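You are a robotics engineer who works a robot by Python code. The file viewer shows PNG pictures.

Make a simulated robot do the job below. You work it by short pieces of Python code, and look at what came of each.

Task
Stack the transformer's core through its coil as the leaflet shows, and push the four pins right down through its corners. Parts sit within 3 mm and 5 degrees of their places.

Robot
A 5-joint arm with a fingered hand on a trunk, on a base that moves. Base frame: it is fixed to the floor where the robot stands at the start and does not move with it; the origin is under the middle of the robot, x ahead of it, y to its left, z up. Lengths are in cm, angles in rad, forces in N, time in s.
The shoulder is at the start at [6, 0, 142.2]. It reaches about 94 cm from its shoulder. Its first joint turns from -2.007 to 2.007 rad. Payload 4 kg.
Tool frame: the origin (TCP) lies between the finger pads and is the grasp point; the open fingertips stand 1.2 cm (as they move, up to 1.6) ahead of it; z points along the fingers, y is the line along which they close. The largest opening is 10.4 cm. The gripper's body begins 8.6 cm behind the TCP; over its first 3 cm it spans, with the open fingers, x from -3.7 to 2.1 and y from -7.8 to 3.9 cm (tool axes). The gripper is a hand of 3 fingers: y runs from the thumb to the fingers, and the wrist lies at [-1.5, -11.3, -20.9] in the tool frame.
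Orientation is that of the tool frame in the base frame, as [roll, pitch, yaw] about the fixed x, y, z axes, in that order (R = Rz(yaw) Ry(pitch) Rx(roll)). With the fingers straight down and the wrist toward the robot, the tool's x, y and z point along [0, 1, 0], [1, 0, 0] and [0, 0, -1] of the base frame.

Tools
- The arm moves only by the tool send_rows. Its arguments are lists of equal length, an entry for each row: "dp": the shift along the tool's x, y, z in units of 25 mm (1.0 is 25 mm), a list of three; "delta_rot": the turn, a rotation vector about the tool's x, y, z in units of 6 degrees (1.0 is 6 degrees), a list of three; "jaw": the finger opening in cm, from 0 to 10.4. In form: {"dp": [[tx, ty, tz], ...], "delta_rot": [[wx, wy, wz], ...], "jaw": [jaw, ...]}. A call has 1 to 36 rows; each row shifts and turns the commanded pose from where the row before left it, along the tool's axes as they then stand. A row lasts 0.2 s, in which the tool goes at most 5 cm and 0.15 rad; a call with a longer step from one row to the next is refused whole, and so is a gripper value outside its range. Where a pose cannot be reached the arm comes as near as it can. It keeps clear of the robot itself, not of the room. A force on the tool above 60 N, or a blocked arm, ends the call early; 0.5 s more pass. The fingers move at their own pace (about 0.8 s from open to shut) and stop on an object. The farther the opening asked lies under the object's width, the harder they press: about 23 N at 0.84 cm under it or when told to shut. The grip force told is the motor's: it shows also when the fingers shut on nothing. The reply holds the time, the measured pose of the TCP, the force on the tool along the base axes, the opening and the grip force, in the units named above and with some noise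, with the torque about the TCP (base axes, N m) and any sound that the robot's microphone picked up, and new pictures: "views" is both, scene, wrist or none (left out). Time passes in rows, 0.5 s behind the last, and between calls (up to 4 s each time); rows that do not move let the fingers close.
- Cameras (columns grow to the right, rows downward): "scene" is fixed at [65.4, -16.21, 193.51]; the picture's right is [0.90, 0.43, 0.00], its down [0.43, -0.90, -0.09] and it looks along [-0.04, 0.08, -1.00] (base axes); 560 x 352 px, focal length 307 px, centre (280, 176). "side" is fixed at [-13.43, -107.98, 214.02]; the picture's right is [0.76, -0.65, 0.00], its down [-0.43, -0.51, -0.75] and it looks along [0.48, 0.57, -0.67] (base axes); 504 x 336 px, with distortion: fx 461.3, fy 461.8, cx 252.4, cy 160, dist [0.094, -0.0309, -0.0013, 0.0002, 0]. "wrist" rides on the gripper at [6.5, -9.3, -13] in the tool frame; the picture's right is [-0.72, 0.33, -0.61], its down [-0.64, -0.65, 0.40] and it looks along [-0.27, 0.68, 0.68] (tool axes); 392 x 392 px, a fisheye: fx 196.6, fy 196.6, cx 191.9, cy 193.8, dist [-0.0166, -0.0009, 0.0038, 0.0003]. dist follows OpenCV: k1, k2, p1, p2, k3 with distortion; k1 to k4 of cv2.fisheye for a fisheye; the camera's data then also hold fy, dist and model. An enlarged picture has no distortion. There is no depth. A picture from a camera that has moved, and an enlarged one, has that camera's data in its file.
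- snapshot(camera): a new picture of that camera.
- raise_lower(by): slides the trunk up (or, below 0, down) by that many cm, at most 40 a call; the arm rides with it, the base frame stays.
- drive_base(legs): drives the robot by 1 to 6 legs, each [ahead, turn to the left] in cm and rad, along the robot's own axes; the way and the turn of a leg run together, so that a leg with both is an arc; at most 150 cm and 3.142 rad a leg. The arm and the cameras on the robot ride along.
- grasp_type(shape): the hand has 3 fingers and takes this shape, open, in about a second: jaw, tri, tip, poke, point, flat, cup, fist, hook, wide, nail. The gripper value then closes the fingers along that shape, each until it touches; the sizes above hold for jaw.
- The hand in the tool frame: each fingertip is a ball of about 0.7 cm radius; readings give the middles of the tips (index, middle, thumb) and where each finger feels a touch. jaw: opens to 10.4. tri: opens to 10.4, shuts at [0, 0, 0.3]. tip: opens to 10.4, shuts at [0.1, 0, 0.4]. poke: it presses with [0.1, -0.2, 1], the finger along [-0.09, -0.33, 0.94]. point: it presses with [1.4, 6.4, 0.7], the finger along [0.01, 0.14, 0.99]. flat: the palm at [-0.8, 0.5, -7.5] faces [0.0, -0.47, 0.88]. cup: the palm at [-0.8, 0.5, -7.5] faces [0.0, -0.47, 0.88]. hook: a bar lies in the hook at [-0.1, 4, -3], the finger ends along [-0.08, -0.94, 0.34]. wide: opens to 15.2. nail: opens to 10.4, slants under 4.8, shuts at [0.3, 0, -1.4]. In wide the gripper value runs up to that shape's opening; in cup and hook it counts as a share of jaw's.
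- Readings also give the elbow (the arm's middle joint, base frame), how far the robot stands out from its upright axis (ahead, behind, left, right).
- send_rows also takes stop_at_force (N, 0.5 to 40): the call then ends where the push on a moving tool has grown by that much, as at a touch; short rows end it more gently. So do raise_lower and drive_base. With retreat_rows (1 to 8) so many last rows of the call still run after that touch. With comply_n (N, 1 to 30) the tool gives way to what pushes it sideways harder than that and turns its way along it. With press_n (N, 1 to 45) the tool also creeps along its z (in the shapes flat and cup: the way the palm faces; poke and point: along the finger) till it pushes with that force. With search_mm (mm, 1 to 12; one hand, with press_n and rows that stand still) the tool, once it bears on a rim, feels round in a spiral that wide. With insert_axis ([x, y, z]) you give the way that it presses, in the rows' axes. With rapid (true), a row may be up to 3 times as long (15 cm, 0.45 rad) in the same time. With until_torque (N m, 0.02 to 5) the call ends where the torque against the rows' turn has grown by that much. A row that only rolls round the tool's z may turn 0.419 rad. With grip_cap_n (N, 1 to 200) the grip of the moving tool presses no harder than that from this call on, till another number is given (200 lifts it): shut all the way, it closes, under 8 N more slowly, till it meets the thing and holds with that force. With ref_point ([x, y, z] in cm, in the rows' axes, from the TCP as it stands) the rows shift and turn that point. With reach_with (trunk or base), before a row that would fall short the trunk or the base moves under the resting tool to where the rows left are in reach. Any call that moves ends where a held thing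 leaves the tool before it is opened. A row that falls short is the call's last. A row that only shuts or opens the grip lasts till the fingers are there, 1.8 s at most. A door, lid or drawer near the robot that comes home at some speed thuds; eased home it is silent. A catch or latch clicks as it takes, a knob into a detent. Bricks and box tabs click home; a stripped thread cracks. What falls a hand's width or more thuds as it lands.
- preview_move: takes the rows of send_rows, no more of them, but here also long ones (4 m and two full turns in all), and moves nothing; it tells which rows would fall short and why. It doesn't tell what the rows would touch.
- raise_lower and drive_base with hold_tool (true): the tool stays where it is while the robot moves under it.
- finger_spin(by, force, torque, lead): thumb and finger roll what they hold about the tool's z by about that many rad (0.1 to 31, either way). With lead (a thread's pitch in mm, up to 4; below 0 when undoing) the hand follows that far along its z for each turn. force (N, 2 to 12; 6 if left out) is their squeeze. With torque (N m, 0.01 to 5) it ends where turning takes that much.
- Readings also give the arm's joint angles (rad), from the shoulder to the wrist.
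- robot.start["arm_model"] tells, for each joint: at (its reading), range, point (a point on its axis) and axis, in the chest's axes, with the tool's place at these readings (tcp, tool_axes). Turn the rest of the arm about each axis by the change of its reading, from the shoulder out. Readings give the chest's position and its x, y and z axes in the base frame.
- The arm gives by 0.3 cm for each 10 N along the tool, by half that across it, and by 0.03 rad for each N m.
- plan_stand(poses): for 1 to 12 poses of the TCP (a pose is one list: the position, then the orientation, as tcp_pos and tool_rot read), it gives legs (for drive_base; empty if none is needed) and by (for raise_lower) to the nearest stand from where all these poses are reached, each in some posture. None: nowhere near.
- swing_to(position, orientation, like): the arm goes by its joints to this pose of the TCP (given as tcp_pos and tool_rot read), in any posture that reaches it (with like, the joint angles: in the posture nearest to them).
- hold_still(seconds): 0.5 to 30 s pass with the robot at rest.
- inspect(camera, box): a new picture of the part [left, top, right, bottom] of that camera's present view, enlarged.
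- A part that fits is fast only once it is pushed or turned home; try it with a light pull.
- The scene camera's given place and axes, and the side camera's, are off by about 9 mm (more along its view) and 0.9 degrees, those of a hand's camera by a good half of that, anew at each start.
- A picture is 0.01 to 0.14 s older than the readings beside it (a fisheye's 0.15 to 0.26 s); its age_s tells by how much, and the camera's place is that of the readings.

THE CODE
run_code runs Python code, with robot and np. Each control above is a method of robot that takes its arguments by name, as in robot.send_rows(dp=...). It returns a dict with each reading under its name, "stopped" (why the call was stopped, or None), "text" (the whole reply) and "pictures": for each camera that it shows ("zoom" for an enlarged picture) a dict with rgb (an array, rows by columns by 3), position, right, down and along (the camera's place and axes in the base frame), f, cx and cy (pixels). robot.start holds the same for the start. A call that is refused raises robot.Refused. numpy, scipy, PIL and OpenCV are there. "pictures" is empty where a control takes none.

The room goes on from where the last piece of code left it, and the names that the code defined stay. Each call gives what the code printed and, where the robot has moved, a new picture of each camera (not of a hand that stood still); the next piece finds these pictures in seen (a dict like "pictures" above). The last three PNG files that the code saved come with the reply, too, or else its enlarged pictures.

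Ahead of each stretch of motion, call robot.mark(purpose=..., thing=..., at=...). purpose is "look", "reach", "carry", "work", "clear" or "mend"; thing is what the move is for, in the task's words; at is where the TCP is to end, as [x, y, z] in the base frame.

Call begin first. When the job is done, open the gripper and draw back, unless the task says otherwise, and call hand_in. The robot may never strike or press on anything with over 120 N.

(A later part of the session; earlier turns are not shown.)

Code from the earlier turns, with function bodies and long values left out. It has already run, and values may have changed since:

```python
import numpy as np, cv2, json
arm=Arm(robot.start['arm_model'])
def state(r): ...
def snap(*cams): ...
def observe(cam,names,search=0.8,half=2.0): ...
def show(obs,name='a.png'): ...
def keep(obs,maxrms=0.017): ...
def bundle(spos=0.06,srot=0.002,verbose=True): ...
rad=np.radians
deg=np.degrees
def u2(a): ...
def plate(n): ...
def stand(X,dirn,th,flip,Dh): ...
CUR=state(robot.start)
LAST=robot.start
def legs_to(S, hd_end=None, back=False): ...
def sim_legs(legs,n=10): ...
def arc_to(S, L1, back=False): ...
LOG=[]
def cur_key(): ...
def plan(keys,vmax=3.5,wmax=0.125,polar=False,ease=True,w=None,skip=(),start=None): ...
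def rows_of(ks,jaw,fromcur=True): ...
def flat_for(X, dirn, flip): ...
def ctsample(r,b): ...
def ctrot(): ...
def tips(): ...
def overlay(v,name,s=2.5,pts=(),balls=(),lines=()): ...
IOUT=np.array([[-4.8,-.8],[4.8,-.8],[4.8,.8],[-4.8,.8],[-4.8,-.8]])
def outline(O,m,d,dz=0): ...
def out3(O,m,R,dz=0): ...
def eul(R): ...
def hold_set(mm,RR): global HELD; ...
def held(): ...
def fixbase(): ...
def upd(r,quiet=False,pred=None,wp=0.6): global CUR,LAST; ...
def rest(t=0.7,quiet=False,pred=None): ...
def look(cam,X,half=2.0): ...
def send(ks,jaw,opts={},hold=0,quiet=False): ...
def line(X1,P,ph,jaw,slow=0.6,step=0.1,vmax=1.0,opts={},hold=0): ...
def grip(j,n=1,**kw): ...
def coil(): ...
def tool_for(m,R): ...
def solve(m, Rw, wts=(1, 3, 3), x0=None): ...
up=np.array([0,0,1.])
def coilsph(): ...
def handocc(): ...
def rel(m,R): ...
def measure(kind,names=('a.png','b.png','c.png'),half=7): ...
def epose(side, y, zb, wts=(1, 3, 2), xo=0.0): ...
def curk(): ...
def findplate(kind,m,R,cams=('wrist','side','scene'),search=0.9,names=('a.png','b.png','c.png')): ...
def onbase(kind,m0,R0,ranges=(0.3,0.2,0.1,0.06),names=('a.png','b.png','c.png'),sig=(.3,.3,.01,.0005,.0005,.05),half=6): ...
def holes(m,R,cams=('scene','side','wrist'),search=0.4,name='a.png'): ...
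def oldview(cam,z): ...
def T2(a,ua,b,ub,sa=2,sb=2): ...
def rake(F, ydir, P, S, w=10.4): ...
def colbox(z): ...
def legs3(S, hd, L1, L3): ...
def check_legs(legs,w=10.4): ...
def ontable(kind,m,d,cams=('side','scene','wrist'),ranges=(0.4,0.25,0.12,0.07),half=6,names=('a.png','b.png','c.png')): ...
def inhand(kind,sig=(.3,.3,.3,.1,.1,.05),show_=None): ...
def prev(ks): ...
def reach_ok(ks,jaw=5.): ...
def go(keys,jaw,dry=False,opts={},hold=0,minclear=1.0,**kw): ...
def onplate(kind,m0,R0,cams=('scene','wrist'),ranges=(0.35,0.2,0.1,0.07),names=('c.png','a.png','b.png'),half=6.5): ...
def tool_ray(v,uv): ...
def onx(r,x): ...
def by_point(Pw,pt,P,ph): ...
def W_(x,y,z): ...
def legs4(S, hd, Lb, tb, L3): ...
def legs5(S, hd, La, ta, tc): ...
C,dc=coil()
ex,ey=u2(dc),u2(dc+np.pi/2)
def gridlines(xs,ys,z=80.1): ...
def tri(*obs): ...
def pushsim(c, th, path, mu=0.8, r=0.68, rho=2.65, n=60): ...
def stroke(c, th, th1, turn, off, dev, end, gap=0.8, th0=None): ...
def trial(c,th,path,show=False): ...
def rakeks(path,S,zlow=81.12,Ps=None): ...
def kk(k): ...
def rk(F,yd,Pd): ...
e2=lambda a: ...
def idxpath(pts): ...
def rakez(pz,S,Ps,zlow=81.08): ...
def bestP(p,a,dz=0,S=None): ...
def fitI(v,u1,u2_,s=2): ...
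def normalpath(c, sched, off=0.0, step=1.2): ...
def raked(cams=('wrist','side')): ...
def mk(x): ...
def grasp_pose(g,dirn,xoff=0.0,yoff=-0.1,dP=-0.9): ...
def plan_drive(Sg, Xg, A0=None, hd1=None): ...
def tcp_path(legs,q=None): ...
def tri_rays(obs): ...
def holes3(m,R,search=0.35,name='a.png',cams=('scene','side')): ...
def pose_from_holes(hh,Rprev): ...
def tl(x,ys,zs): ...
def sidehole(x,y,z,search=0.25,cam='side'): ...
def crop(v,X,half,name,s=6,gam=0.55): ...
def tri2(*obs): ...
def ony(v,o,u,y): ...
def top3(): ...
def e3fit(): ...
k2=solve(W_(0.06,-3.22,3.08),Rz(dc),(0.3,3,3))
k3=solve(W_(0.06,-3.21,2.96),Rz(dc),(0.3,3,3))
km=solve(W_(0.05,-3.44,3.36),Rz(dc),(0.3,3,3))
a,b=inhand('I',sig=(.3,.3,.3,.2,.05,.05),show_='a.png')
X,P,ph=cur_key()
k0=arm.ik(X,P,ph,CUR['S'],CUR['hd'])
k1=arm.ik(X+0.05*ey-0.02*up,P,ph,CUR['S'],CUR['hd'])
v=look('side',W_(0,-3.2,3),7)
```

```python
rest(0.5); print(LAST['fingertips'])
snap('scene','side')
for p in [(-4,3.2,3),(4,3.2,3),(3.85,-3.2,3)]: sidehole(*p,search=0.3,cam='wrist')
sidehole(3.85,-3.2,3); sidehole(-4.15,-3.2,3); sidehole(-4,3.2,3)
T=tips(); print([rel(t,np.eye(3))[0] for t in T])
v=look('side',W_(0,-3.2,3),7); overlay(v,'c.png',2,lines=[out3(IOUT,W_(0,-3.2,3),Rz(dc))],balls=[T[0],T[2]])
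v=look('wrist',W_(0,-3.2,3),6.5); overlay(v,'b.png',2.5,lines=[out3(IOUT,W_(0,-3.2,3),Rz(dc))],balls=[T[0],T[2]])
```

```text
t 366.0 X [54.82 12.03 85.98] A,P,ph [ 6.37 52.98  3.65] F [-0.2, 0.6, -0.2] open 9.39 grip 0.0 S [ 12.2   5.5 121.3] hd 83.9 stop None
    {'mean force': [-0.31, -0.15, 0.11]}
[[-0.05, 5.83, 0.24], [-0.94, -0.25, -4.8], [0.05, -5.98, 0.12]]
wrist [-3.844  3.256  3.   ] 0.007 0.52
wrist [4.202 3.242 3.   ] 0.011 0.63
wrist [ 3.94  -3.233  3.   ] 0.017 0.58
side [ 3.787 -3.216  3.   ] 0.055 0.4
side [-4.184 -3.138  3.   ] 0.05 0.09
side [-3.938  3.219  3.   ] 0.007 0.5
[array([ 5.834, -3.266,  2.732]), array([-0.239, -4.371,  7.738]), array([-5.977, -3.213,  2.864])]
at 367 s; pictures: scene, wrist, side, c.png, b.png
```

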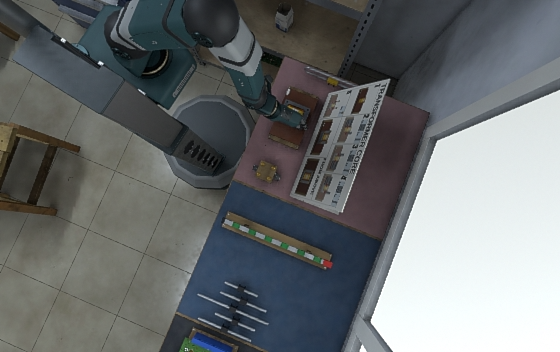

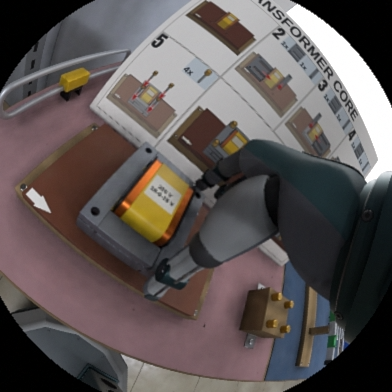

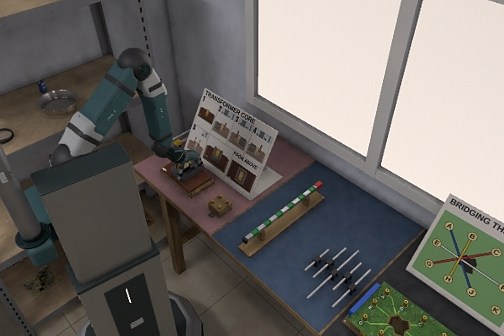

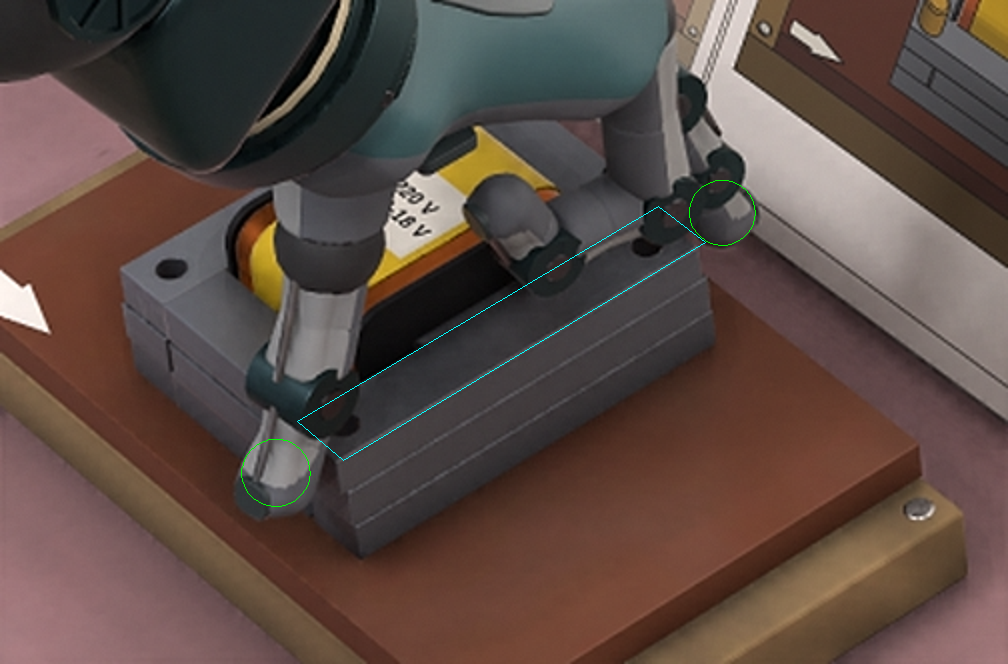

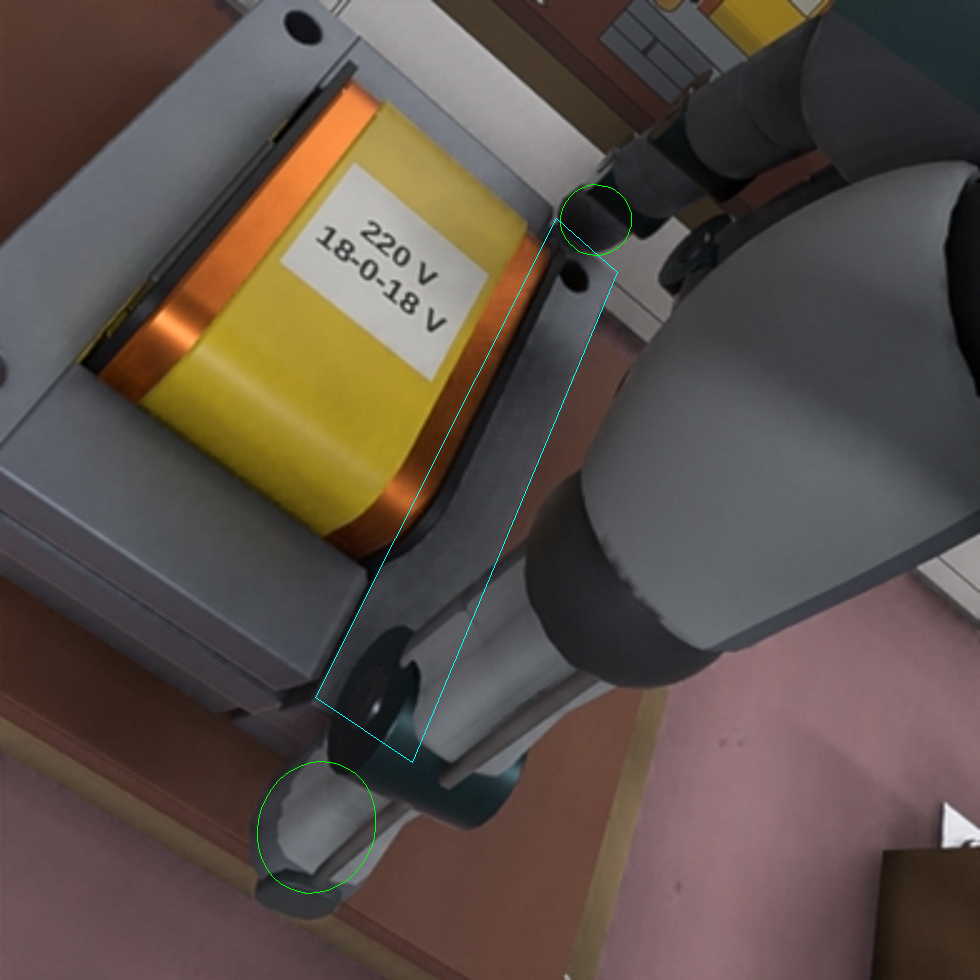

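```python
robot.mark(purpose='work',thing='last I plate (line up its holes)',at=list((CUR['X']+0.45*ex).round(1)))
X,P,ph=cur_key()
line(X+0.33*ex,P,ph,10.4,slow=0.33,step=0.085,opts=dict(grip_cap_n=10),hold=2); print(LAST['fingertips'])
snap('scene','side')
for p in [(-4,3.2,3),(4,3.2,3),(3.95,-3.2,3)]: sidehole(*p,search=0.3,cam='wrist')
sidehole(3.9,-3.2,3)
T=tips(); print([rel(t,np.eye(3))[0] for t in T])
v=look('side',W_(0,-3.2,3),7); overlay(v,'c.png',2,lines=[out3(IOUT,W_(0,-3.2,3),Rz(dc))],balls=[T[0],T[2]])
```

```text
t 369.1 X [55.14 12.06 85.97] A,P,ph [ 6.33 52.99  3.67] F [-0.1, -0.2, 0.0] open 9.44 grip 0.1 S [ 12.2   5.5 121.3] hd 83.9 stop None
    {'mean force': [-0.08, -0.38, 0.02]}
   miss [-0.03  0.04 -0.03] [0.01 0.   0.  ]
[[-0.05, 5.83, 0.24], [-0.94, -0.25, -4.8], [-0.01, -6.24, -0.13]]
wrist [-3.834  3.227  3.   ] 0.007 0.56
wrist [4.21 3.21 3.  ] 0.012 0.64
wrist [ 4.233 -3.245  3.   ] 0.014 0.56
side [ 4.066 -3.215  3.   ] 0.051 0.39
[array([ 6.159, -3.262,  2.725]), array([ 0.086, -4.362,  7.731]), array([-5.911, -3.269,  3.105])]
at 370 s; pictures: scene, wrist, side, c.png
```

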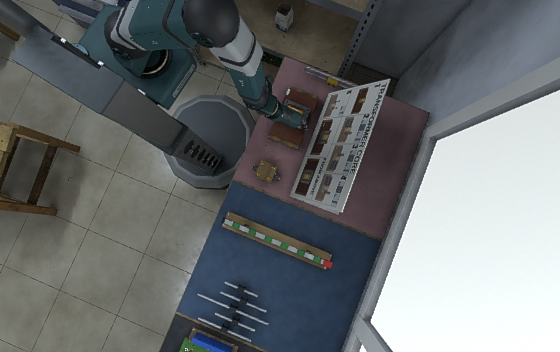

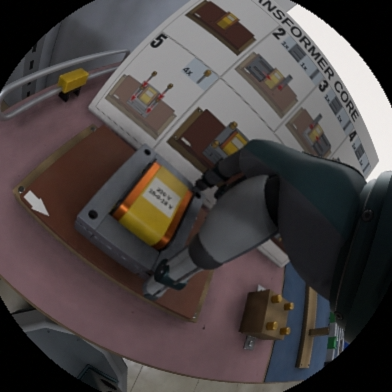

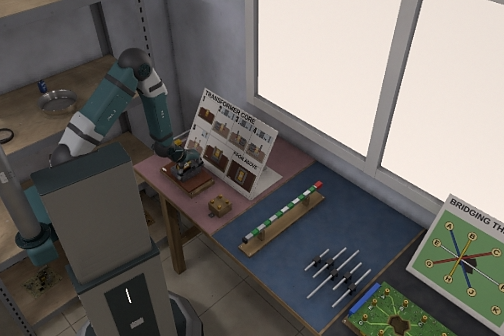

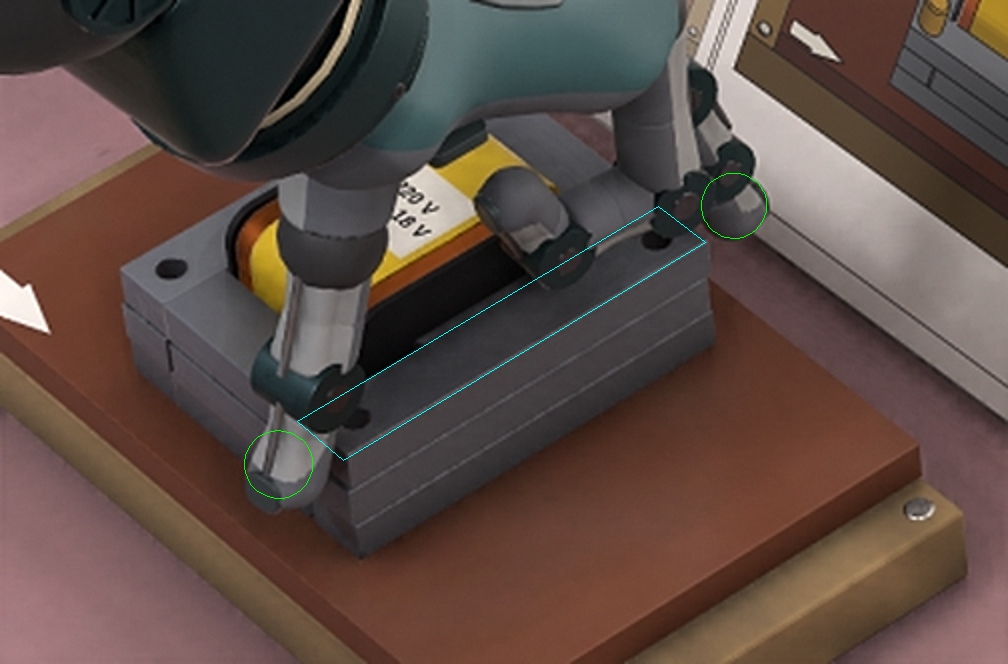

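```python
PINS=[np.array([*p,84.96]) for p in [(52.39,-5.88),(56.37,-5.64),(52.60,-9.85),(56.62,-9.65)]]
snap('scene','side','wrist'); cen=np.mean(PINS,0)
a_=np.linspace(0,2*np.pi,40); circ=lambda p,r:p+r*np.c_[np.cos(a_),np.sin(a_),0*a_]
for cam,n,s in (('scene','a.png',2),('side','b.png',2),('wrist','c.png',2.5)):
    v=look(cam,cen,4.2); overlay(v,n,s,lines=[circ(p,0.6) for p in PINS]+[circ(p-1.05*up,0.6) for p in PINS])
```

```text
at 373 s; pictures: a.png, b.png, c.png
```

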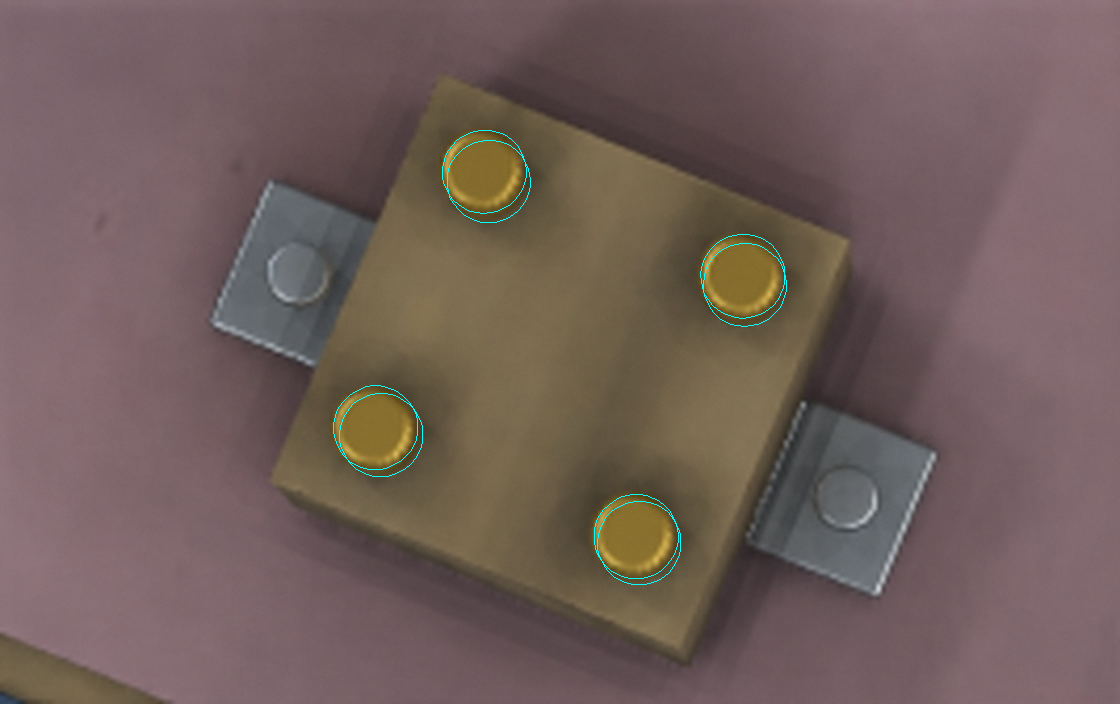

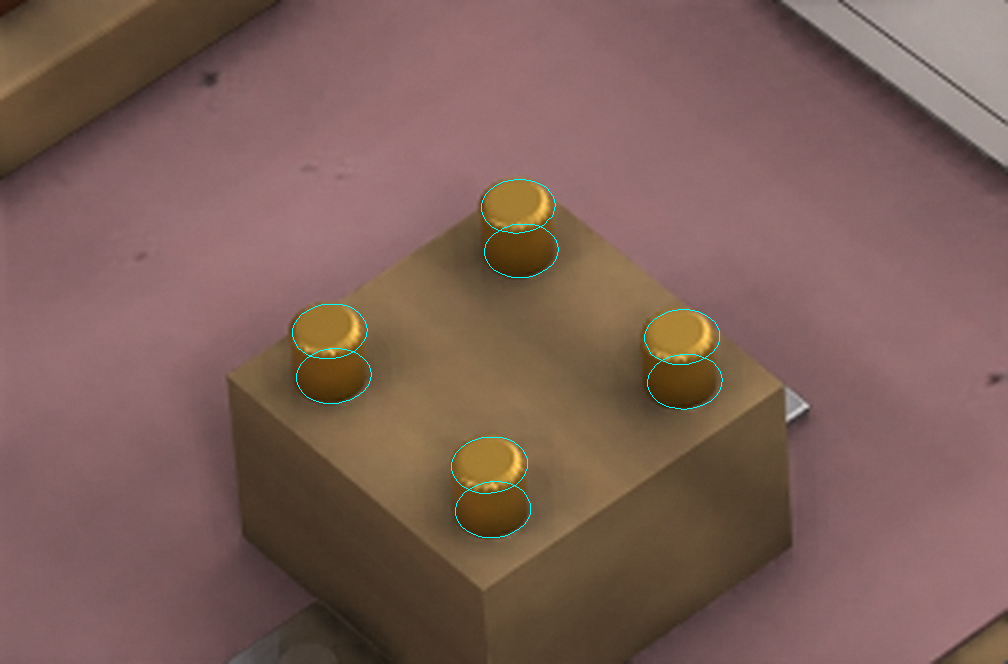

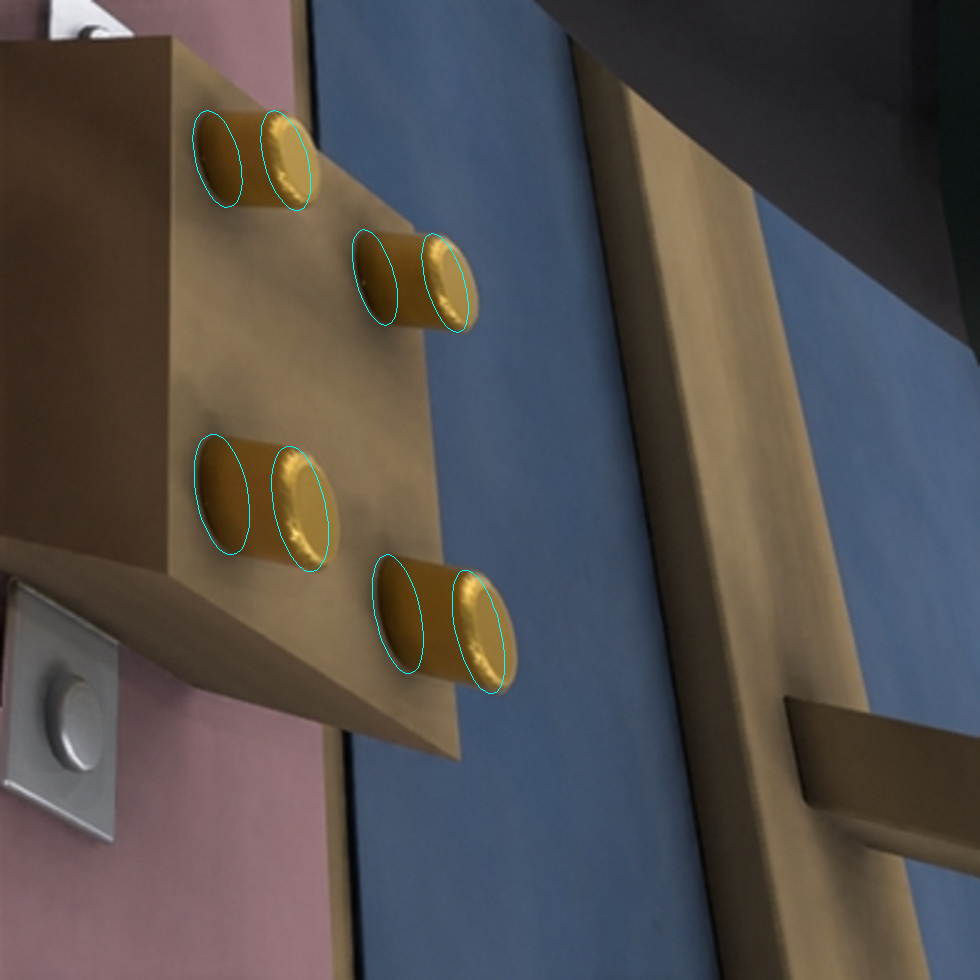

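```python
vs=look('side',cen,4.2); vc=look('scene',cen,4.2)
def ray(v,uv,s): 
    return (v.pose()[0], v.onz(np.array(uv,float)/s-0.5,84.0))
for us,uc in [((228,377),(441,75)),((484,590),(272,481)),((786,387),(691,662))]:
    print(tri_rays([ray(vs,us,2),ray(vc,uc,2)]))
for us,uc in [((328,328),(483,172)),((516,204),(742,276)),((488,461),(375,428)),((679,333),(636,536))]:
    print(tri_rays([ray(vs,us,2),ray(vc,uc,2)]))
print(arm.flat(0))
Pv=rad(53.0)
k=arm.ik(np.array([56.37,-5.64,85.0]),Pv,0,CUR['S'],CUR['hd']); print(k['R'].round(4),k['q'],k['ok'])
for p in PINS: 
    k=arm.ik(p,Pv,0,CUR['S'],CUR['hd']); print(k['ok'],k['q'].round(2),clear(k,3,('pins',)))
for x,y in [(4,-3.2),(-4,-3.2),(4,3.2),(-4,3.2)]:
  for z in (4.1,9.5):
    k=arm.ik(W_(x,y,z),Pv,0,CUR['S'],CUR['hd']); print(x,y,z,k['ok'],k['q'].round(2),deg(k['A']-dc).round(1),clear(k,1.2,('core','coil','plate')))
print(robot.start['arm_model'])
```

```text
(array([51.089, -4.782, 83.895]), np.float64(0.0020653801888981882))
(array([ 51.47 , -11.115,  83.905]), np.float64(0.009875623521490243))
(array([ 57.938, -10.785,  83.781]), np.float64(0.11641478385435267))
(array([52.375, -5.892, 85.057]), np.float64(0.014945753761436907))
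(array([56.35 , -5.639, 85.021]), np.float64(0.01569091446208742))
(array([52.591, -9.852, 85.061]), np.float64(0.017378909045844812))
(array([56.602, -9.632, 85.049]), np.float64(0.023844092369231087))
(np.float64(0.9250120060168368), np.float64(-0.00011027044406735593), np.float64(6.451055902257113e-05))
[[ 0.277  0.961  0.   ]
 [ 0.961 -0.277  0.   ]
 [ 0.    -0.    -1.   ]] [ 1.745  0.847  0.     2.221  0.    -0.572  0.   ] True
True [ 1.78  0.83  0.    2.33  0.   -0.67  0.  ] (9.6, 'plate')
True [ 1.75  0.85  0.    2.22  0.   -0.57  0.  ] (7.2, 'leaflet')
True [ 1.86  0.84  0.    2.29  0.   -0.63  0.  ] (10.9, 'leaflet')
True [ 1.83  0.86  0.    2.18  0.   -0.54  0.  ] (7.4, 'leaflet')
4 -3.2 4.1 True [ 1.35  0.79  0.    2.2   0.   -0.5   0.  ] 3.2 (4.6, 'leaflet')
4 -3.2 9.5 True [ 1.35  0.62  0.    2.25  0.   -0.38  0.  ] 3.2 (6.7, 'strut')
-4 -3.2 4.1 True [ 1.34  0.75  0.    2.44  0.   -0.7   0.  ] 3.8 (11.5, 'leaflet')
-4 -3.2 9.5 True [ 1.34  0.55  0.    2.5   0.   -0.55  0.  ] 3.8 (14.0, 'strut')
4 3.2 4.1 True [ 1.22  0.8   0.    2.17  0.   -0.47  0.  ] 10.8 (4.5, 'leaflet')
4 3.2 9.5 True [ 1.22  0.64  0.    2.22  0.   -0.36  0.  ] 10.8 (6.5, 'strut')
-4 3.2 4.1 True [ 1.18  0.75  0.    2.41  0.   -0.67  0.  ] 12.9 (11.4, 'leaflet')
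-4 3.2 9.5 True [ 1.18  0.56  0.    2.47  0.   -0.53  0.  ] 12.9 (13.6, 'dipole')
{'at': [0.57247, 1.69524, 0.0, 2.31623, 0.0, -2.0101, 0.04398], 'range': [[-1.95477, 1.95477], [-0.31416, 2.70526], [0.0, 0.0], [0.03491, 2.56563], [0.0, 0.0], [-2.00713, 2.00713], [-3.00197, 3.00197]], 'point': [[6.0, 0.0, -9.99], [6.0, 0.0, 0.01], [14.49, -5.47, -1.26], [33.91, -17.99, -7.91], [28.65, -14.6, -18.09], [13.16, -4.62, -33.64], [18.51, -8.06, -36.56]], 'axis': [[0.0, 0.0, -1.0], [0.5417, 0.8406, 0.0], [0.0, 0.0, 0.0], [0.5417, 0.8406, 0.0], [0.0, 0.0, 0.0], [0.5417, 0.8406, 0.0], [0.7639, -0.4922, -0.4174]], 'slides': [False, False, False, False, False, False, False], 'tcp': [30.83, -14.02, -46.61], 'tool_axes': [[0.5566, 0.8298, 0.04], [0.7206, -0.5062, 0.4738], [0.4135, -0.2349, -0.8797]]}
at 375 s; pictures: 1316_zoom.png, 1317_zoom.png
```

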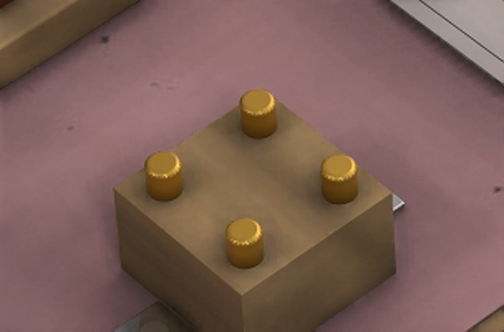

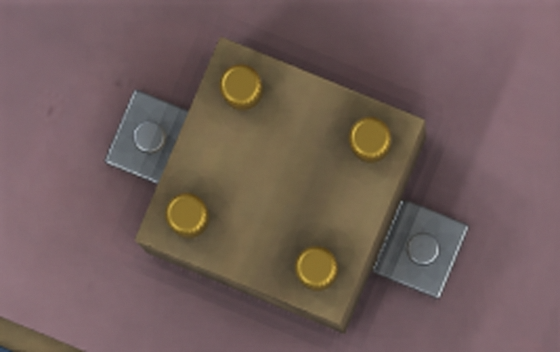

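```python
PINS=[np.array([*p,85.07]) for p in [(52.38,-5.89),(56.36,-5.64),(52.59,-9.85),(56.61,-9.64)]]
X,P,ph=cur_key()
robot.mark(purpose='clear',thing='last I plate',at=list((X+2*up).round(1)))
k0=arm.ik(X,P,ph,CUR['S'],CUR['hd'])
pre=[k0]+[arm.ik(X+o,P,ph,CUR['S'],CUR['hd']) for o in (-0.15*ex+0.05*up,-0.25*ex+0.5*up,-0.25*ex-0.15*ey+1.5*up)]
send(pre,10.4)
p=PINS[1]; robot.mark(purpose='reach',thing='first pin',at=[56.4,-5.6,85.0])
keys=[(np.array([55.2,8.5,88.8]),Pv,rad(2.5)),(np.array([56.2,-3.5,88.0]),Pv,0),(np.array([p[0],p[1],86.7]),Pv,0)]
ks,info=plan(keys,vmax=3.0); print(info)
n=len(ks)-1; jaw=[10.4,10.4]+list(np.linspace(9,3.0,4))+[3.0]*(n-6)
send(ks,jaw,hold=2); print(LAST['fingertips'])
snap('scene','side')
hh=holes3(W_(0.07,-3.22,3),Rz(dc),name='a.png'); hh=holes3(W_(0.07,3.22,3),Rz(dc),name=None)
T=tips()
v=look('wrist',p,3.5); overlay(v,'b.png',2.5,lines=[circ(q-0.1*up,0.6) for q in PINS]+[circ(q-1.17*up,0.6) for q in PINS],balls=[T[0],T[2]])
v=look('side',p+up,4); overlay(v,'c.png',2,lines=[circ(q-0.1*up,0.6) for q in PINS],balls=[T[0],T[2]])
```

```text
t 375.8 X [54.88 11.9  87.49] A,P,ph [ 6.12 52.97  3.61] F [0.7, 0.7, 0.1] open 9.48 grip 0.1 S [ 12.1   5.5 121.3] hd 83.9 stop None
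   miss [-0.09  0.03  0.11] [-0.03 -0.02  0.02]
{'n': 8, 'ok': True, 'clear': (1.4, 'coil'), 'zmin': np.float64(86.7), 'Dmax': np.float64(36.9), 'q': array([ 1.75,  0.79,  0.  ,  2.24,  0.  , -0.54,  0.  ])}
t 378.4 X [56.35 -5.63 86.71] A,P,ph [-16.08  52.96  -0.03] F [0.0, 0.0, -1.1] open 3.14 grip 0.0 S [ 12.2   5.5 121.3] hd 83.9 stop None
    {'mean force': [-0.16, -0.11, -0.24]}
   miss [-0.06  0.06  0.05] [-0.03 -0.03  0.04]
[[0.1, 1.69, 0.3], [-0.95, -0.25, -4.79], [0.13, -2.01, 0.17]]
   -4 scene [-3.9  -3.16  3.  ] rms 0.007 con 0.55
   -4 side [-3.899 -3.139  3.   ] rms 0.005 con 0.52
-4 tri [-3.903 -3.159  3.014] 0.007
   4 scene [ 4.102 -3.199  3.   ] rms 0.004 con 0.57
   4 side [ 4.258 -3.082  3.   ] rms 0.065 con 0.14
4 tri [ 4.119 -3.266  3.215] 0.013
   -4 scene [-3.928  3.221  3.   ] rms 0.005 con 0.63
   -4 side [-3.934  3.218  3.   ] rms 0.007 con 0.55
-4 tri [-3.929  3.224  2.992] 0.001
   4 scene [4.07  3.207 3.   ] rms 0.005 con 0.64
at 378 s; pictures: scene, wrist, side, a.png, b.png, c.png
```

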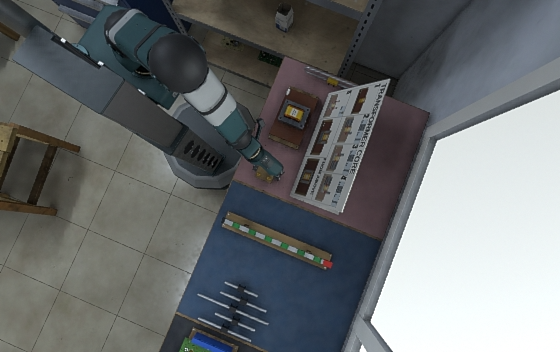

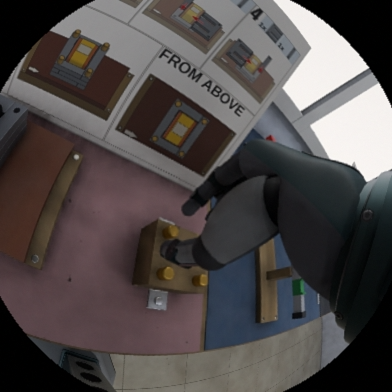

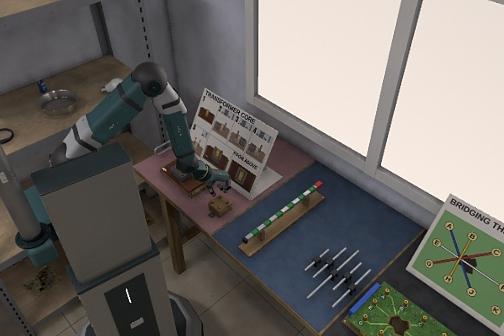

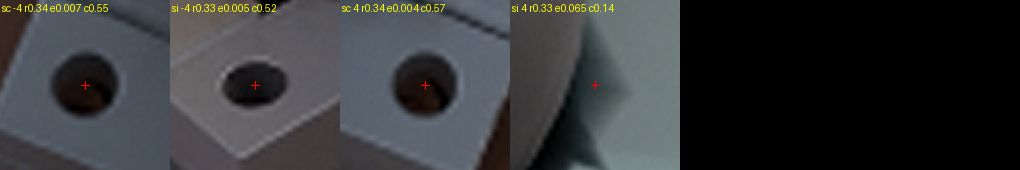

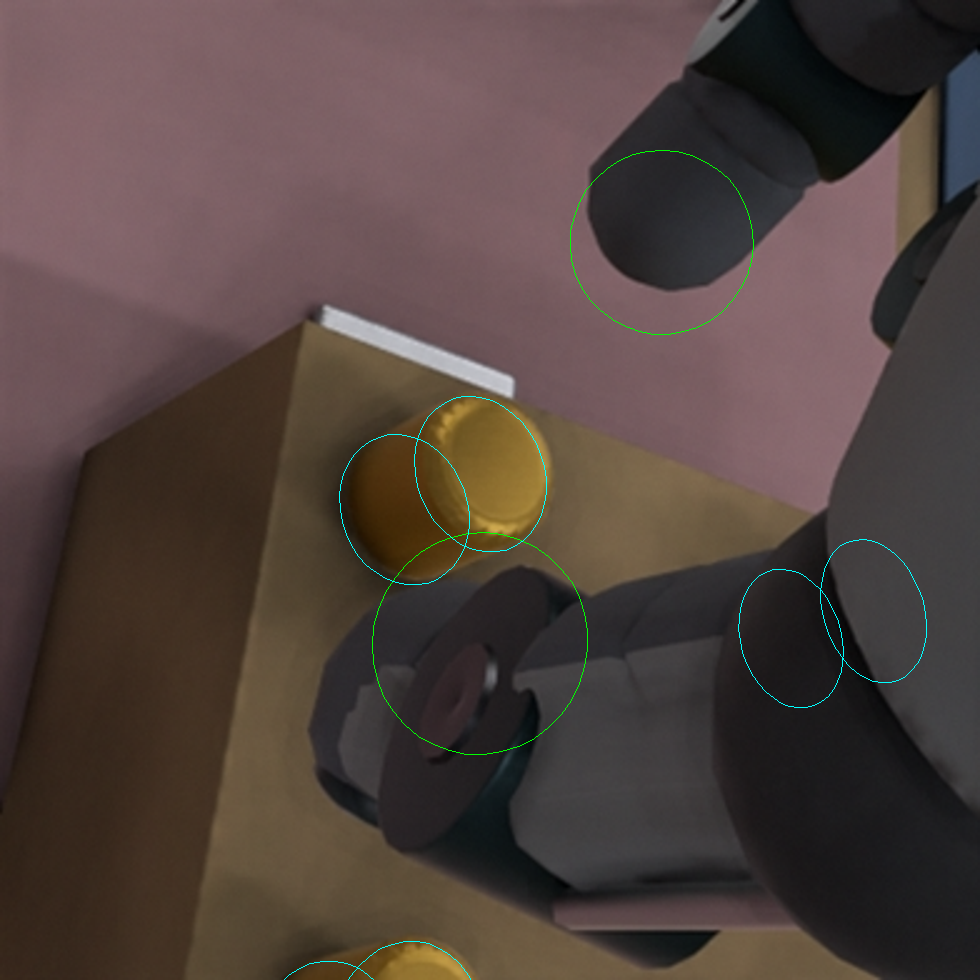

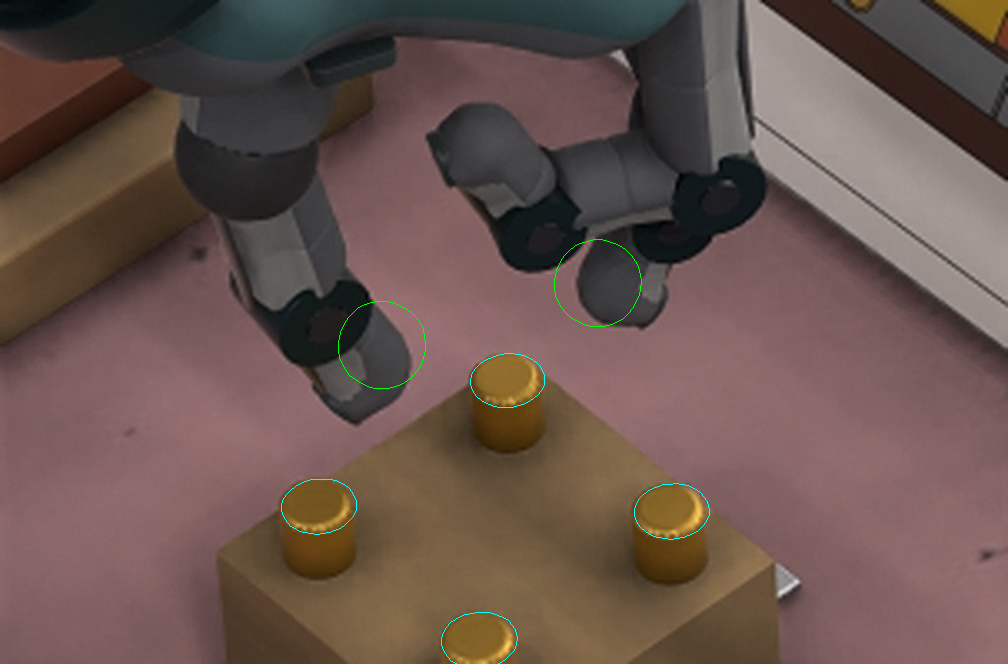

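```python
vw=look('wrist',p,3.5); vs=look('side',p+up,4)
def ray(v,uv,s,z=86.3): return (v.pose()[0], v.onz(np.array(uv,float)/s-0.5,z))
for uw,us in [((676,203),(619,286)),((418,688),(368,376))]:
    Xh,e=tri_rays([ray(vw,uw,2.5),ray(vs,us,2)]); print(Xh.round(2),round(e,3),(CUR['R'].T@(Xh-CUR['X'])).round(2))
print(LAST['text'])
```

```text
[58.38 -6.14 86.29] 0.077 [0.07 2.09 0.42]
[54.22 -4.87 85.95] 0.03 [ 0.14 -2.26  0.75]
time: 378.4
tcp_pos: [56.32, -5.59, 86.74]
tool_rot: [3.139, 0.002, 1.294]
wrist_force: [0.0, 0.0, -1.1]
mean force: [-0.16, -0.11, -0.24]
wrist_torque: [0.0, 0.02, 0.01]
opening: 3.14
grasp_force: 0.0
shape: tip
fingertips: [[0.1, 1.69, 0.3], [-0.95, -0.25, -4.79], [0.13, -2.01, 0.17]]
joint angles: [1.745, 0.787, 0.0, 2.248, 0.0, -0.543, -0.003]
elbow: [37.62, -1.77, 142.81]
joints allow a turn about the tool's z of: [0.0, 0.0]
trunk travel left (down, up): [-72.6, 26.4]
robot x, y, heading: [11.52, -0.09, 1.459]
stands out: [28.6, 28.6, 32.6, 49.8]
chest position: [11.52, -0.42, 121.33]
chest axes: [[0.1065, 0.9943, 0.0], [-0.9943, 0.1065, 0.0001], [0.0001, 0.0, 1.0]]
at 378 s; pictures: 1335_zoom.png, 1336_zoom.png
```

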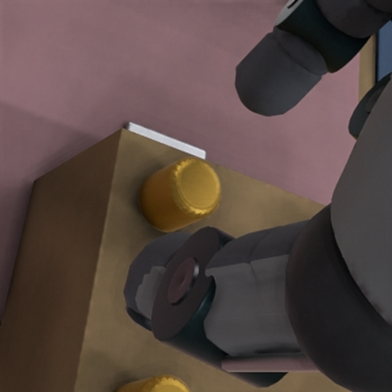

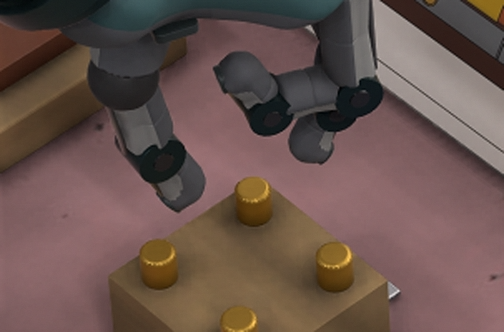

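```python
rest(0.5); print(LAST['fingertips'])
snap('scene','side'); T=tips()
v=look('wrist',p,3.5); overlay(v,'b.png',2.5,lines=[circ(q-0.1*up,0.6) for q in PINS]+[circ(q-1.17*up,0.6) for q in PINS],balls=[T[0],T[2]])
v=look('side',p+up,4); overlay(v,'c.png',2,lines=[circ(q-0.1*up,0.6) for q in PINS],balls=[T[0],T[2]])
import re
for t in LOG[-60:]:
    m=re.search(r'time: (\S+)',t); o=re.search(r'opening: (\S+)',t); f=re.search(r'fingertips: (.*)',t); s=re.search(r'shape: (\S+)',t)
    print(m.group(1),s.group(1),o.group(1),f.group(1))
```

```text
t 378.9 X [56.33 -5.61 86.72] A,P,ph [-16.04  52.9   -0.08] F [-0.2, -0.3, -0.2] open 2.94 grip 0.1 S [ 12.2   5.5 121.3] hd 83.9 stop None
    {'mean force': [-0.31, -0.14, 0.06]}
[[0.02, 2.08, 0.39], [-0.86, -0.38, -4.73], [-0.01, -2.32, 0.35]]
238.2 jaw 9.18 [[0.67, 5.12, 0.45], [-1.06, 5.18, 0.4], [0.01, -5.26, 0.31]]
238.9 jaw 9.18 [[0.67, 5.12, 0.45], [-1.06, 5.18, 0.4], [0.0, -5.42, 0.25]]
240.3 jaw 9.49 [[0.59, 5.82, 0.24], [-1.09, 5.9, 0.35], [-0.02, -5.92, 0.1]]
249.0 jaw 9.46 [[0.59, 5.82, 0.24], [-1.09, 5.9, 0.35], [-0.02, -5.92, 0.1]]
254.1 jaw 9.46 [[0.59, 5.82, 0.24], [-1.09, 5.9, 0.35], [-0.02, -5.92, 0.1]]
255.5 jaw 9.46 [[0.59, 5.82, 0.24], [-1.09, 5.9, 0.35], [-0.02, -5.92, 0.1]]
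256.5 tip 9.72 [[0.05, 5.89, 0.18], [-0.94, -0.32, -4.59], [-0.02, -5.92, 0.1]]
264.4 tip 9.73 [[0.05, 5.89, 0.18], [-0.9, -0.49, -4.62], [-0.02, -5.92, 0.1]]
271.5 tip 9.73 [[0.05, 5.89, 0.18], [-0.9, -0.49, -4.62], [-0.05, -6.03, 0.09]]
272.7 tip 8.99 [[0.0, 5.31, 0.43], [-0.88, -0.29, -5.09], [0.07, -5.35, 0.29]]
274.3 tip 8.98 [[0.01, 5.48, 0.39], [-0.87, -0.22, -5.94], [-0.01, -5.34, 0.25]]
277.7 tip 8.97 [[0.01, 5.48, 0.39], [-0.87, -0.22, -5.94], [0.09, -5.28, 0.3]]
278.2 tip 9.08 [[0.01, 5.48, 0.39], [-0.87, -0.22, -5.94], [0.1, -5.16, 0.25]]
280.6 tip 9.08 [[0.01, 5.48, 0.39], [-0.87, -0.22, -5.94], [0.1, -5.16, 0.25]]
282.3 tip 9.08 [[0.01, 5.48, 0.39], [-0.87, -0.22, -5.94], [0.1, -5.16, 0.25]]
284.0 tip 9.08 [[0.01, 5.48, 0.39], [-0.87, -0.22, -5.94], [0.1, -5.16, 0.25]]
284.4 tip 9.08 [[0.01, 5.48, 0.39], [-0.87, -0.22, -5.94], [0.1, -5.16, 0.25]]
289.6 tip 9.67 [[0.02, 5.86, 0.3], [-0.93, -0.27, -4.73], [0.03, -6.0, 0.22]]
295.4 tip 9.67 [[0.02, 5.86, 0.3], [-0.9, -0.39, -4.7], [0.02, -5.98, 0.12]]
298.4 tip 9.04 [[0.02, 5.86, 0.3], [-0.9, -0.39, -4.7], [-0.06, -5.93, 0.13]]
300.4 tip 9.03 [[0.02, 5.86, 0.3], [-0.9, -0.39, -4.7], [-0.06, -5.93, 0.13]]
301.4 jaw 9.31 [[0.68, 5.86, 0.29], [-1.18, 5.11, 0.38], [-0.06, -5.93, 0.13]]
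309.1 jaw 9.67 [[0.63, 5.64, 0.28], [-1.13, 5.95, 0.39], [-0.06, -5.93, 0.13]]
310.9 jaw 10.08 [[0.58, 5.46, 0.39], [-1.13, 5.95, 0.39], [-0.03, -6.07, 0.19]]
313.6 jaw 10.3 [[0.63, 5.71, 0.28], [-1.13, 5.95, 0.39], [-0.03, -6.07, 0.19]]
315.1 jaw 9.25 [[0.58, 5.33, 0.54], [-1.05, 5.21, 0.41], [0.01, -5.34, 0.31]]
316.6 jaw 9.25 [[0.58, 5.33, 0.54], [-1.05, 5.21, 0.41], [0.01, -5.34, 0.31]]
317.2 jaw 9.25 [[0.58, 5.33, 0.54], [-1.05, 5.21, 0.41], [0.01, -5.34, 0.31]]
319.3 jaw 9.25 [[0.58, 5.33, 0.54], [-1.05, 5.21, 0.41], [0.01, -5.34, 0.31]]
322.7 jaw 9.25 [[0.58, 5.33, 0.54], [-1.05, 5.21, 0.41], [-0.04, -5.45, 0.32]]
324.0 jaw 9.27 [[0.62, 5.21, 0.52], [-1.05, 5.21, 0.41], [-0.04, -5.45, 0.32]]
328.1 jaw 9.29 [[0.62, 5.21, 0.52], [-1.05, 5.21, 0.41], [-0.04, -5.45, 0.32]]
329.1 jaw 9.29 [[0.62, 5.21, 0.52], [-1.05, 5.21, 0.41], [-0.04, -5.45, 0.32]]
329.7 jaw 9.29 [[0.62, 5.21, 0.52], [-1.05, 5.21, 0.41], [-0.04, -5.45, 0.32]]
331.1 jaw 10.15 [[0.65, 5.46, 0.36], [-1.19, 5.78, 0.47], [-0.05, -6.01, 0.15]]
332.4 jaw 9.68 [[0.65, 5.46, 0.36], [-1.17, 5.87, 0.4], [0.0, -5.97, 0.14]]
333.8 jaw 9.4 [[0.71, 5.53, 0.45], [-1.17, 5.87, 0.4], [0.0, -5.83, 0.11]]
335.9 jaw 10.35 [[0.65, 5.82, 0.33], [-1.17, 5.87, 0.4], [-0.02, -5.94, 0.25]]
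336.5 jaw 10.35 [[0.65, 5.82, 0.33], [-1.17, 5.87, 0.4], [-0.02, -5.94, 0.25]]
341.4 jaw 10.35 [[0.65, 5.82, 0.33], [-1.17, 5.87, 0.4], [-0.02, -5.94, 0.25]]
342.3 tip 10.01 [[0.11, 5.51, 0.44], [-0.9, -0.31, -4.29], [-0.02, -5.94, 0.25]]
345.0 tip 10.36 [[0.05, 5.79, 0.13], [-0.94, -0.39, -4.73], [-0.02, -5.94, 0.25]]
346.1 tip 10.36 [[0.05, 5.79, 0.13], [-0.94, -0.39, -4.73], [-0.02, -5.94, 0.25]]
346.6 tip 10.36 [[0.05, 5.79, 0.13], [-0.94, -0.39, -4.73], [-0.02, -5.94, 0.25]]
348.7 tip 10.36 [[0.05, 5.79, 0.13], [-0.94, -0.39, -4.73], [-0.02, -5.94, 0.25]]
349.8 tip 8.94 [[0.01, 5.2, 0.36], [-0.81, -0.4, -4.99], [-0.05, -5.36, 0.29]]
351.3 tip 8.81 [[0.01, 5.2, 0.36], [-1.0, -0.23, -5.87], [-0.05, -5.36, 0.29]]
355.1 tip 8.7 [[0.12, 5.2, 0.29], [-1.0, -0.23, -5.87], [0.09, -5.27, 0.3]]
358.4 tip 8.7 [[0.12, 5.2, 0.29], [-1.0, -0.23, -5.87], [0.09, -5.27, 0.3]]
358.9 tip 8.7 [[0.12, 5.2, 0.29], [-1.0, -0.23, -5.87], [0.09, -5.27, 0.3]]
360.3 tip 8.7 [[0.12, 5.2, 0.29], [-1.0, -0.23, -5.87], [0.09, -5.27, 0.3]]
361.7 tip 8.7 [[0.12, 5.2, 0.29], [-1.0, -0.23, -5.87], [0.09, -5.27, 0.3]]
362.7 tip 8.7 [[0.12, 5.2, 0.29], [-1.0, -0.23, -5.87], [0.09, -5.27, 0.3]]
363.8 tip 8.86 [[-0.04, 5.3, 0.39], [-0.97, -0.28, -5.59], [0.18, -5.38, 0.35]]
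365.5 tip 10.14 [[0.0, 5.98, 0.12], [-0.94, -0.25, -4.8], [0.05, -5.98, 0.12]]
366.0 tip 9.39 [[-0.05, 5.83, 0.24], [-0.94, -0.25, -4.8], [0.05, -5.98, 0.12]]
369.1 tip 9.44 [[-0.05, 5.83, 0.24], [-0.94, -0.25, -4.8], [-0.01, -6.24, -0.13]]
375.8 tip 9.48 [[-0.05, 5.83, 0.24], [-0.94, -0.25, -4.8], [-0.01, -6.0, 0.18]]
378.4 tip 3.14 [[0.1, 1.69, 0.3], [-0.95, -0.25, -4.79], [0.13, -2.01, 0.17]]
378.9 tip 2.94 [[0.02, 2.08, 0.39], [-0.86, -0.38, -4.73], [-0.01, -2.32, 0.35]]
at 379 s; pictures: scene, wrist, side, b.png, c.png
```

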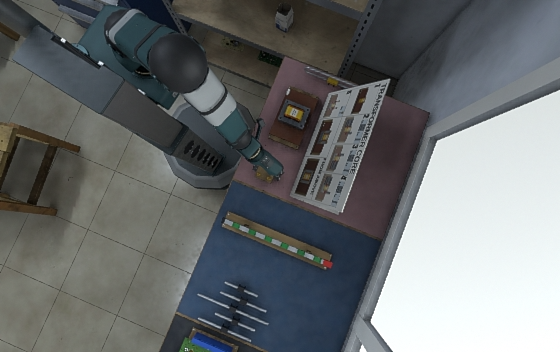

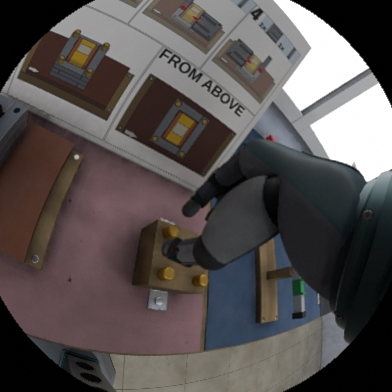

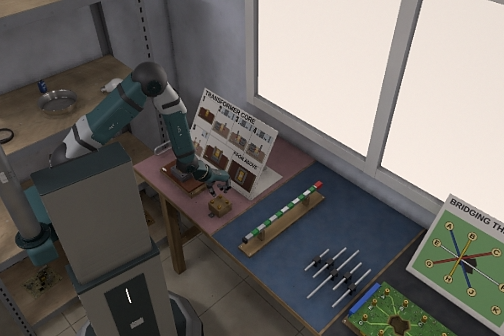

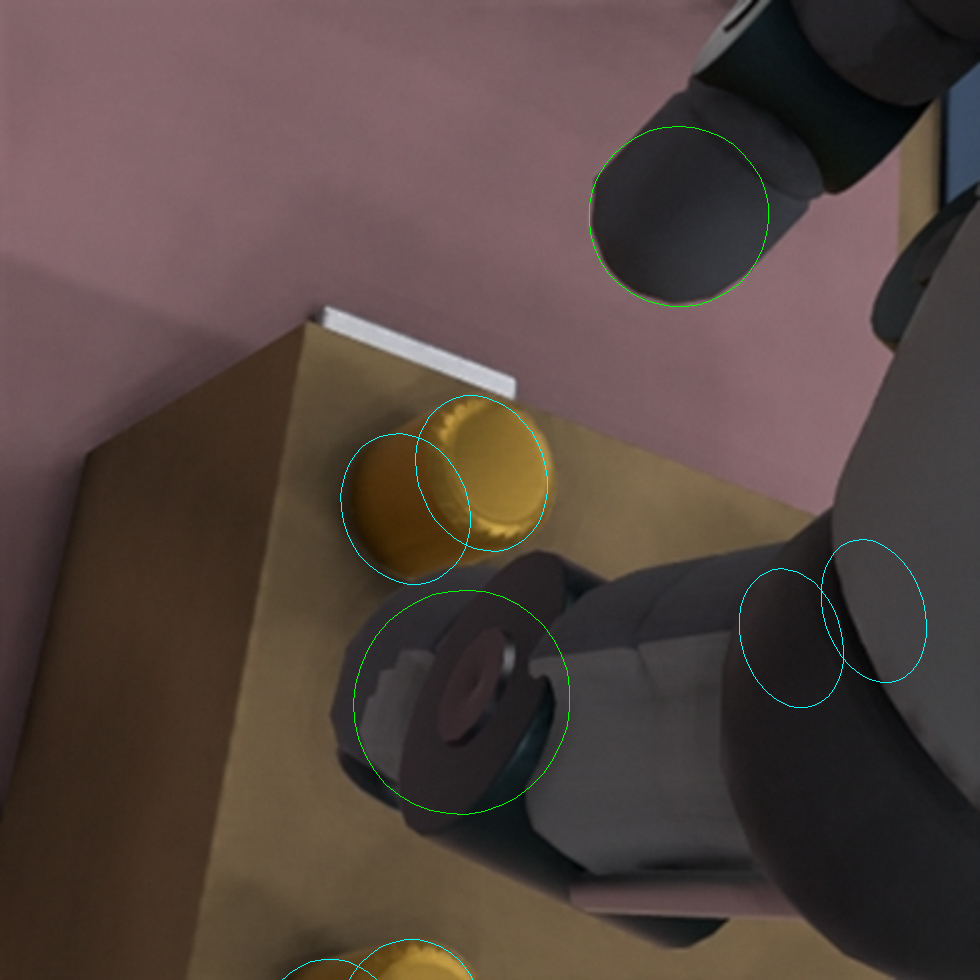

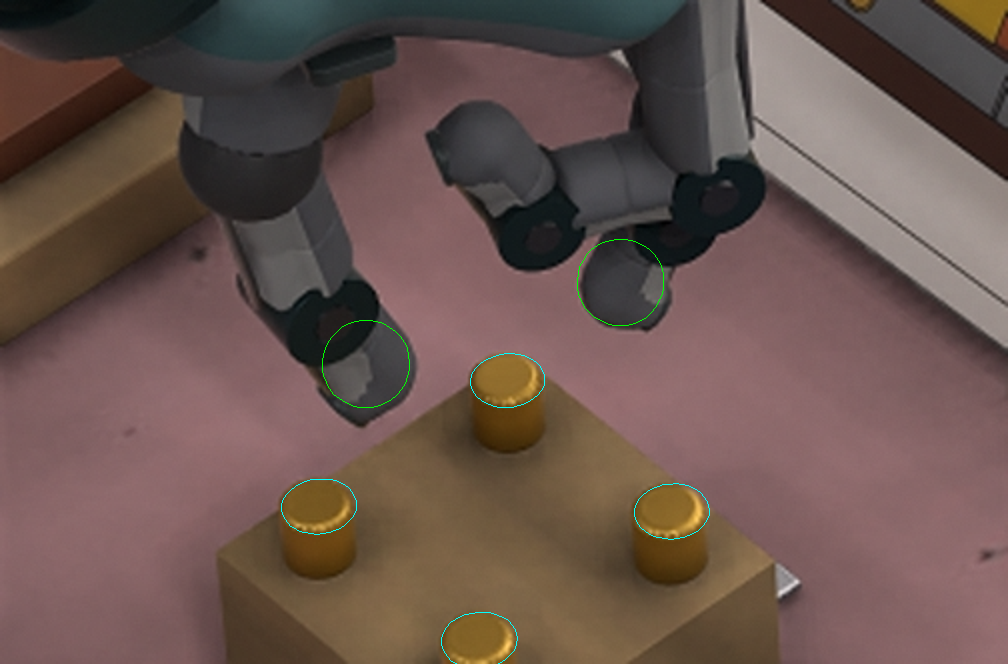

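```python
def at_pin(p,z,xo=0.05,yo=0.0):
    k=by_point(np.array([p[0],p[1],z]),(xo,yo,0),Pv,0); return k['X']
p=PINS[1]+np.array([0.02,-0.01,0])
line(at_pin(p,85.08),Pv,0,3.0,slow=0.4,step=0.2,vmax=0.6,opts=dict(stop_at_force=2.5))
if not LAST['stopped']:
    grip(0,3,grip_cap_n=7); print(LAST['fingertips'])
snap('scene','side'); T=tips()
v=look('wrist',p,3.0); overlay(v,'b.png',2.5,lines=[circ(q-0.1*up,0.6) for q in PINS]+[circ(q-1.17*up,0.6) for q in PINS],balls=[T[0],T[2]])
v=look('side',p,3.5); overlay(v,'c.png',2,lines=[circ(q-0.1*up,0.6) for q in PINS],balls=[T[0],T[2]])
```

```text
t 380.7 X [56.34 -5.64 85.28] A,P,ph [-16.19  53.16   0.12] F [-0.3, 0.3, 0.0] open 2.94 grip 0.1 S [ 12.1   5.5 121.3] hd 83.9 stop stopped in row 5: the force on the tool changed by as much as was asked; the commanded pose now lies on the row's line, as far along as the tool got
    {'touch': [None, None, [0.34, -2.66, 1.19]]}
   miss [-0.03  0.06  0.2 ] [ 0.11  0.13 -0.11]
at 381 s; pictures: scene, wrist, side, b.png, c.png
```

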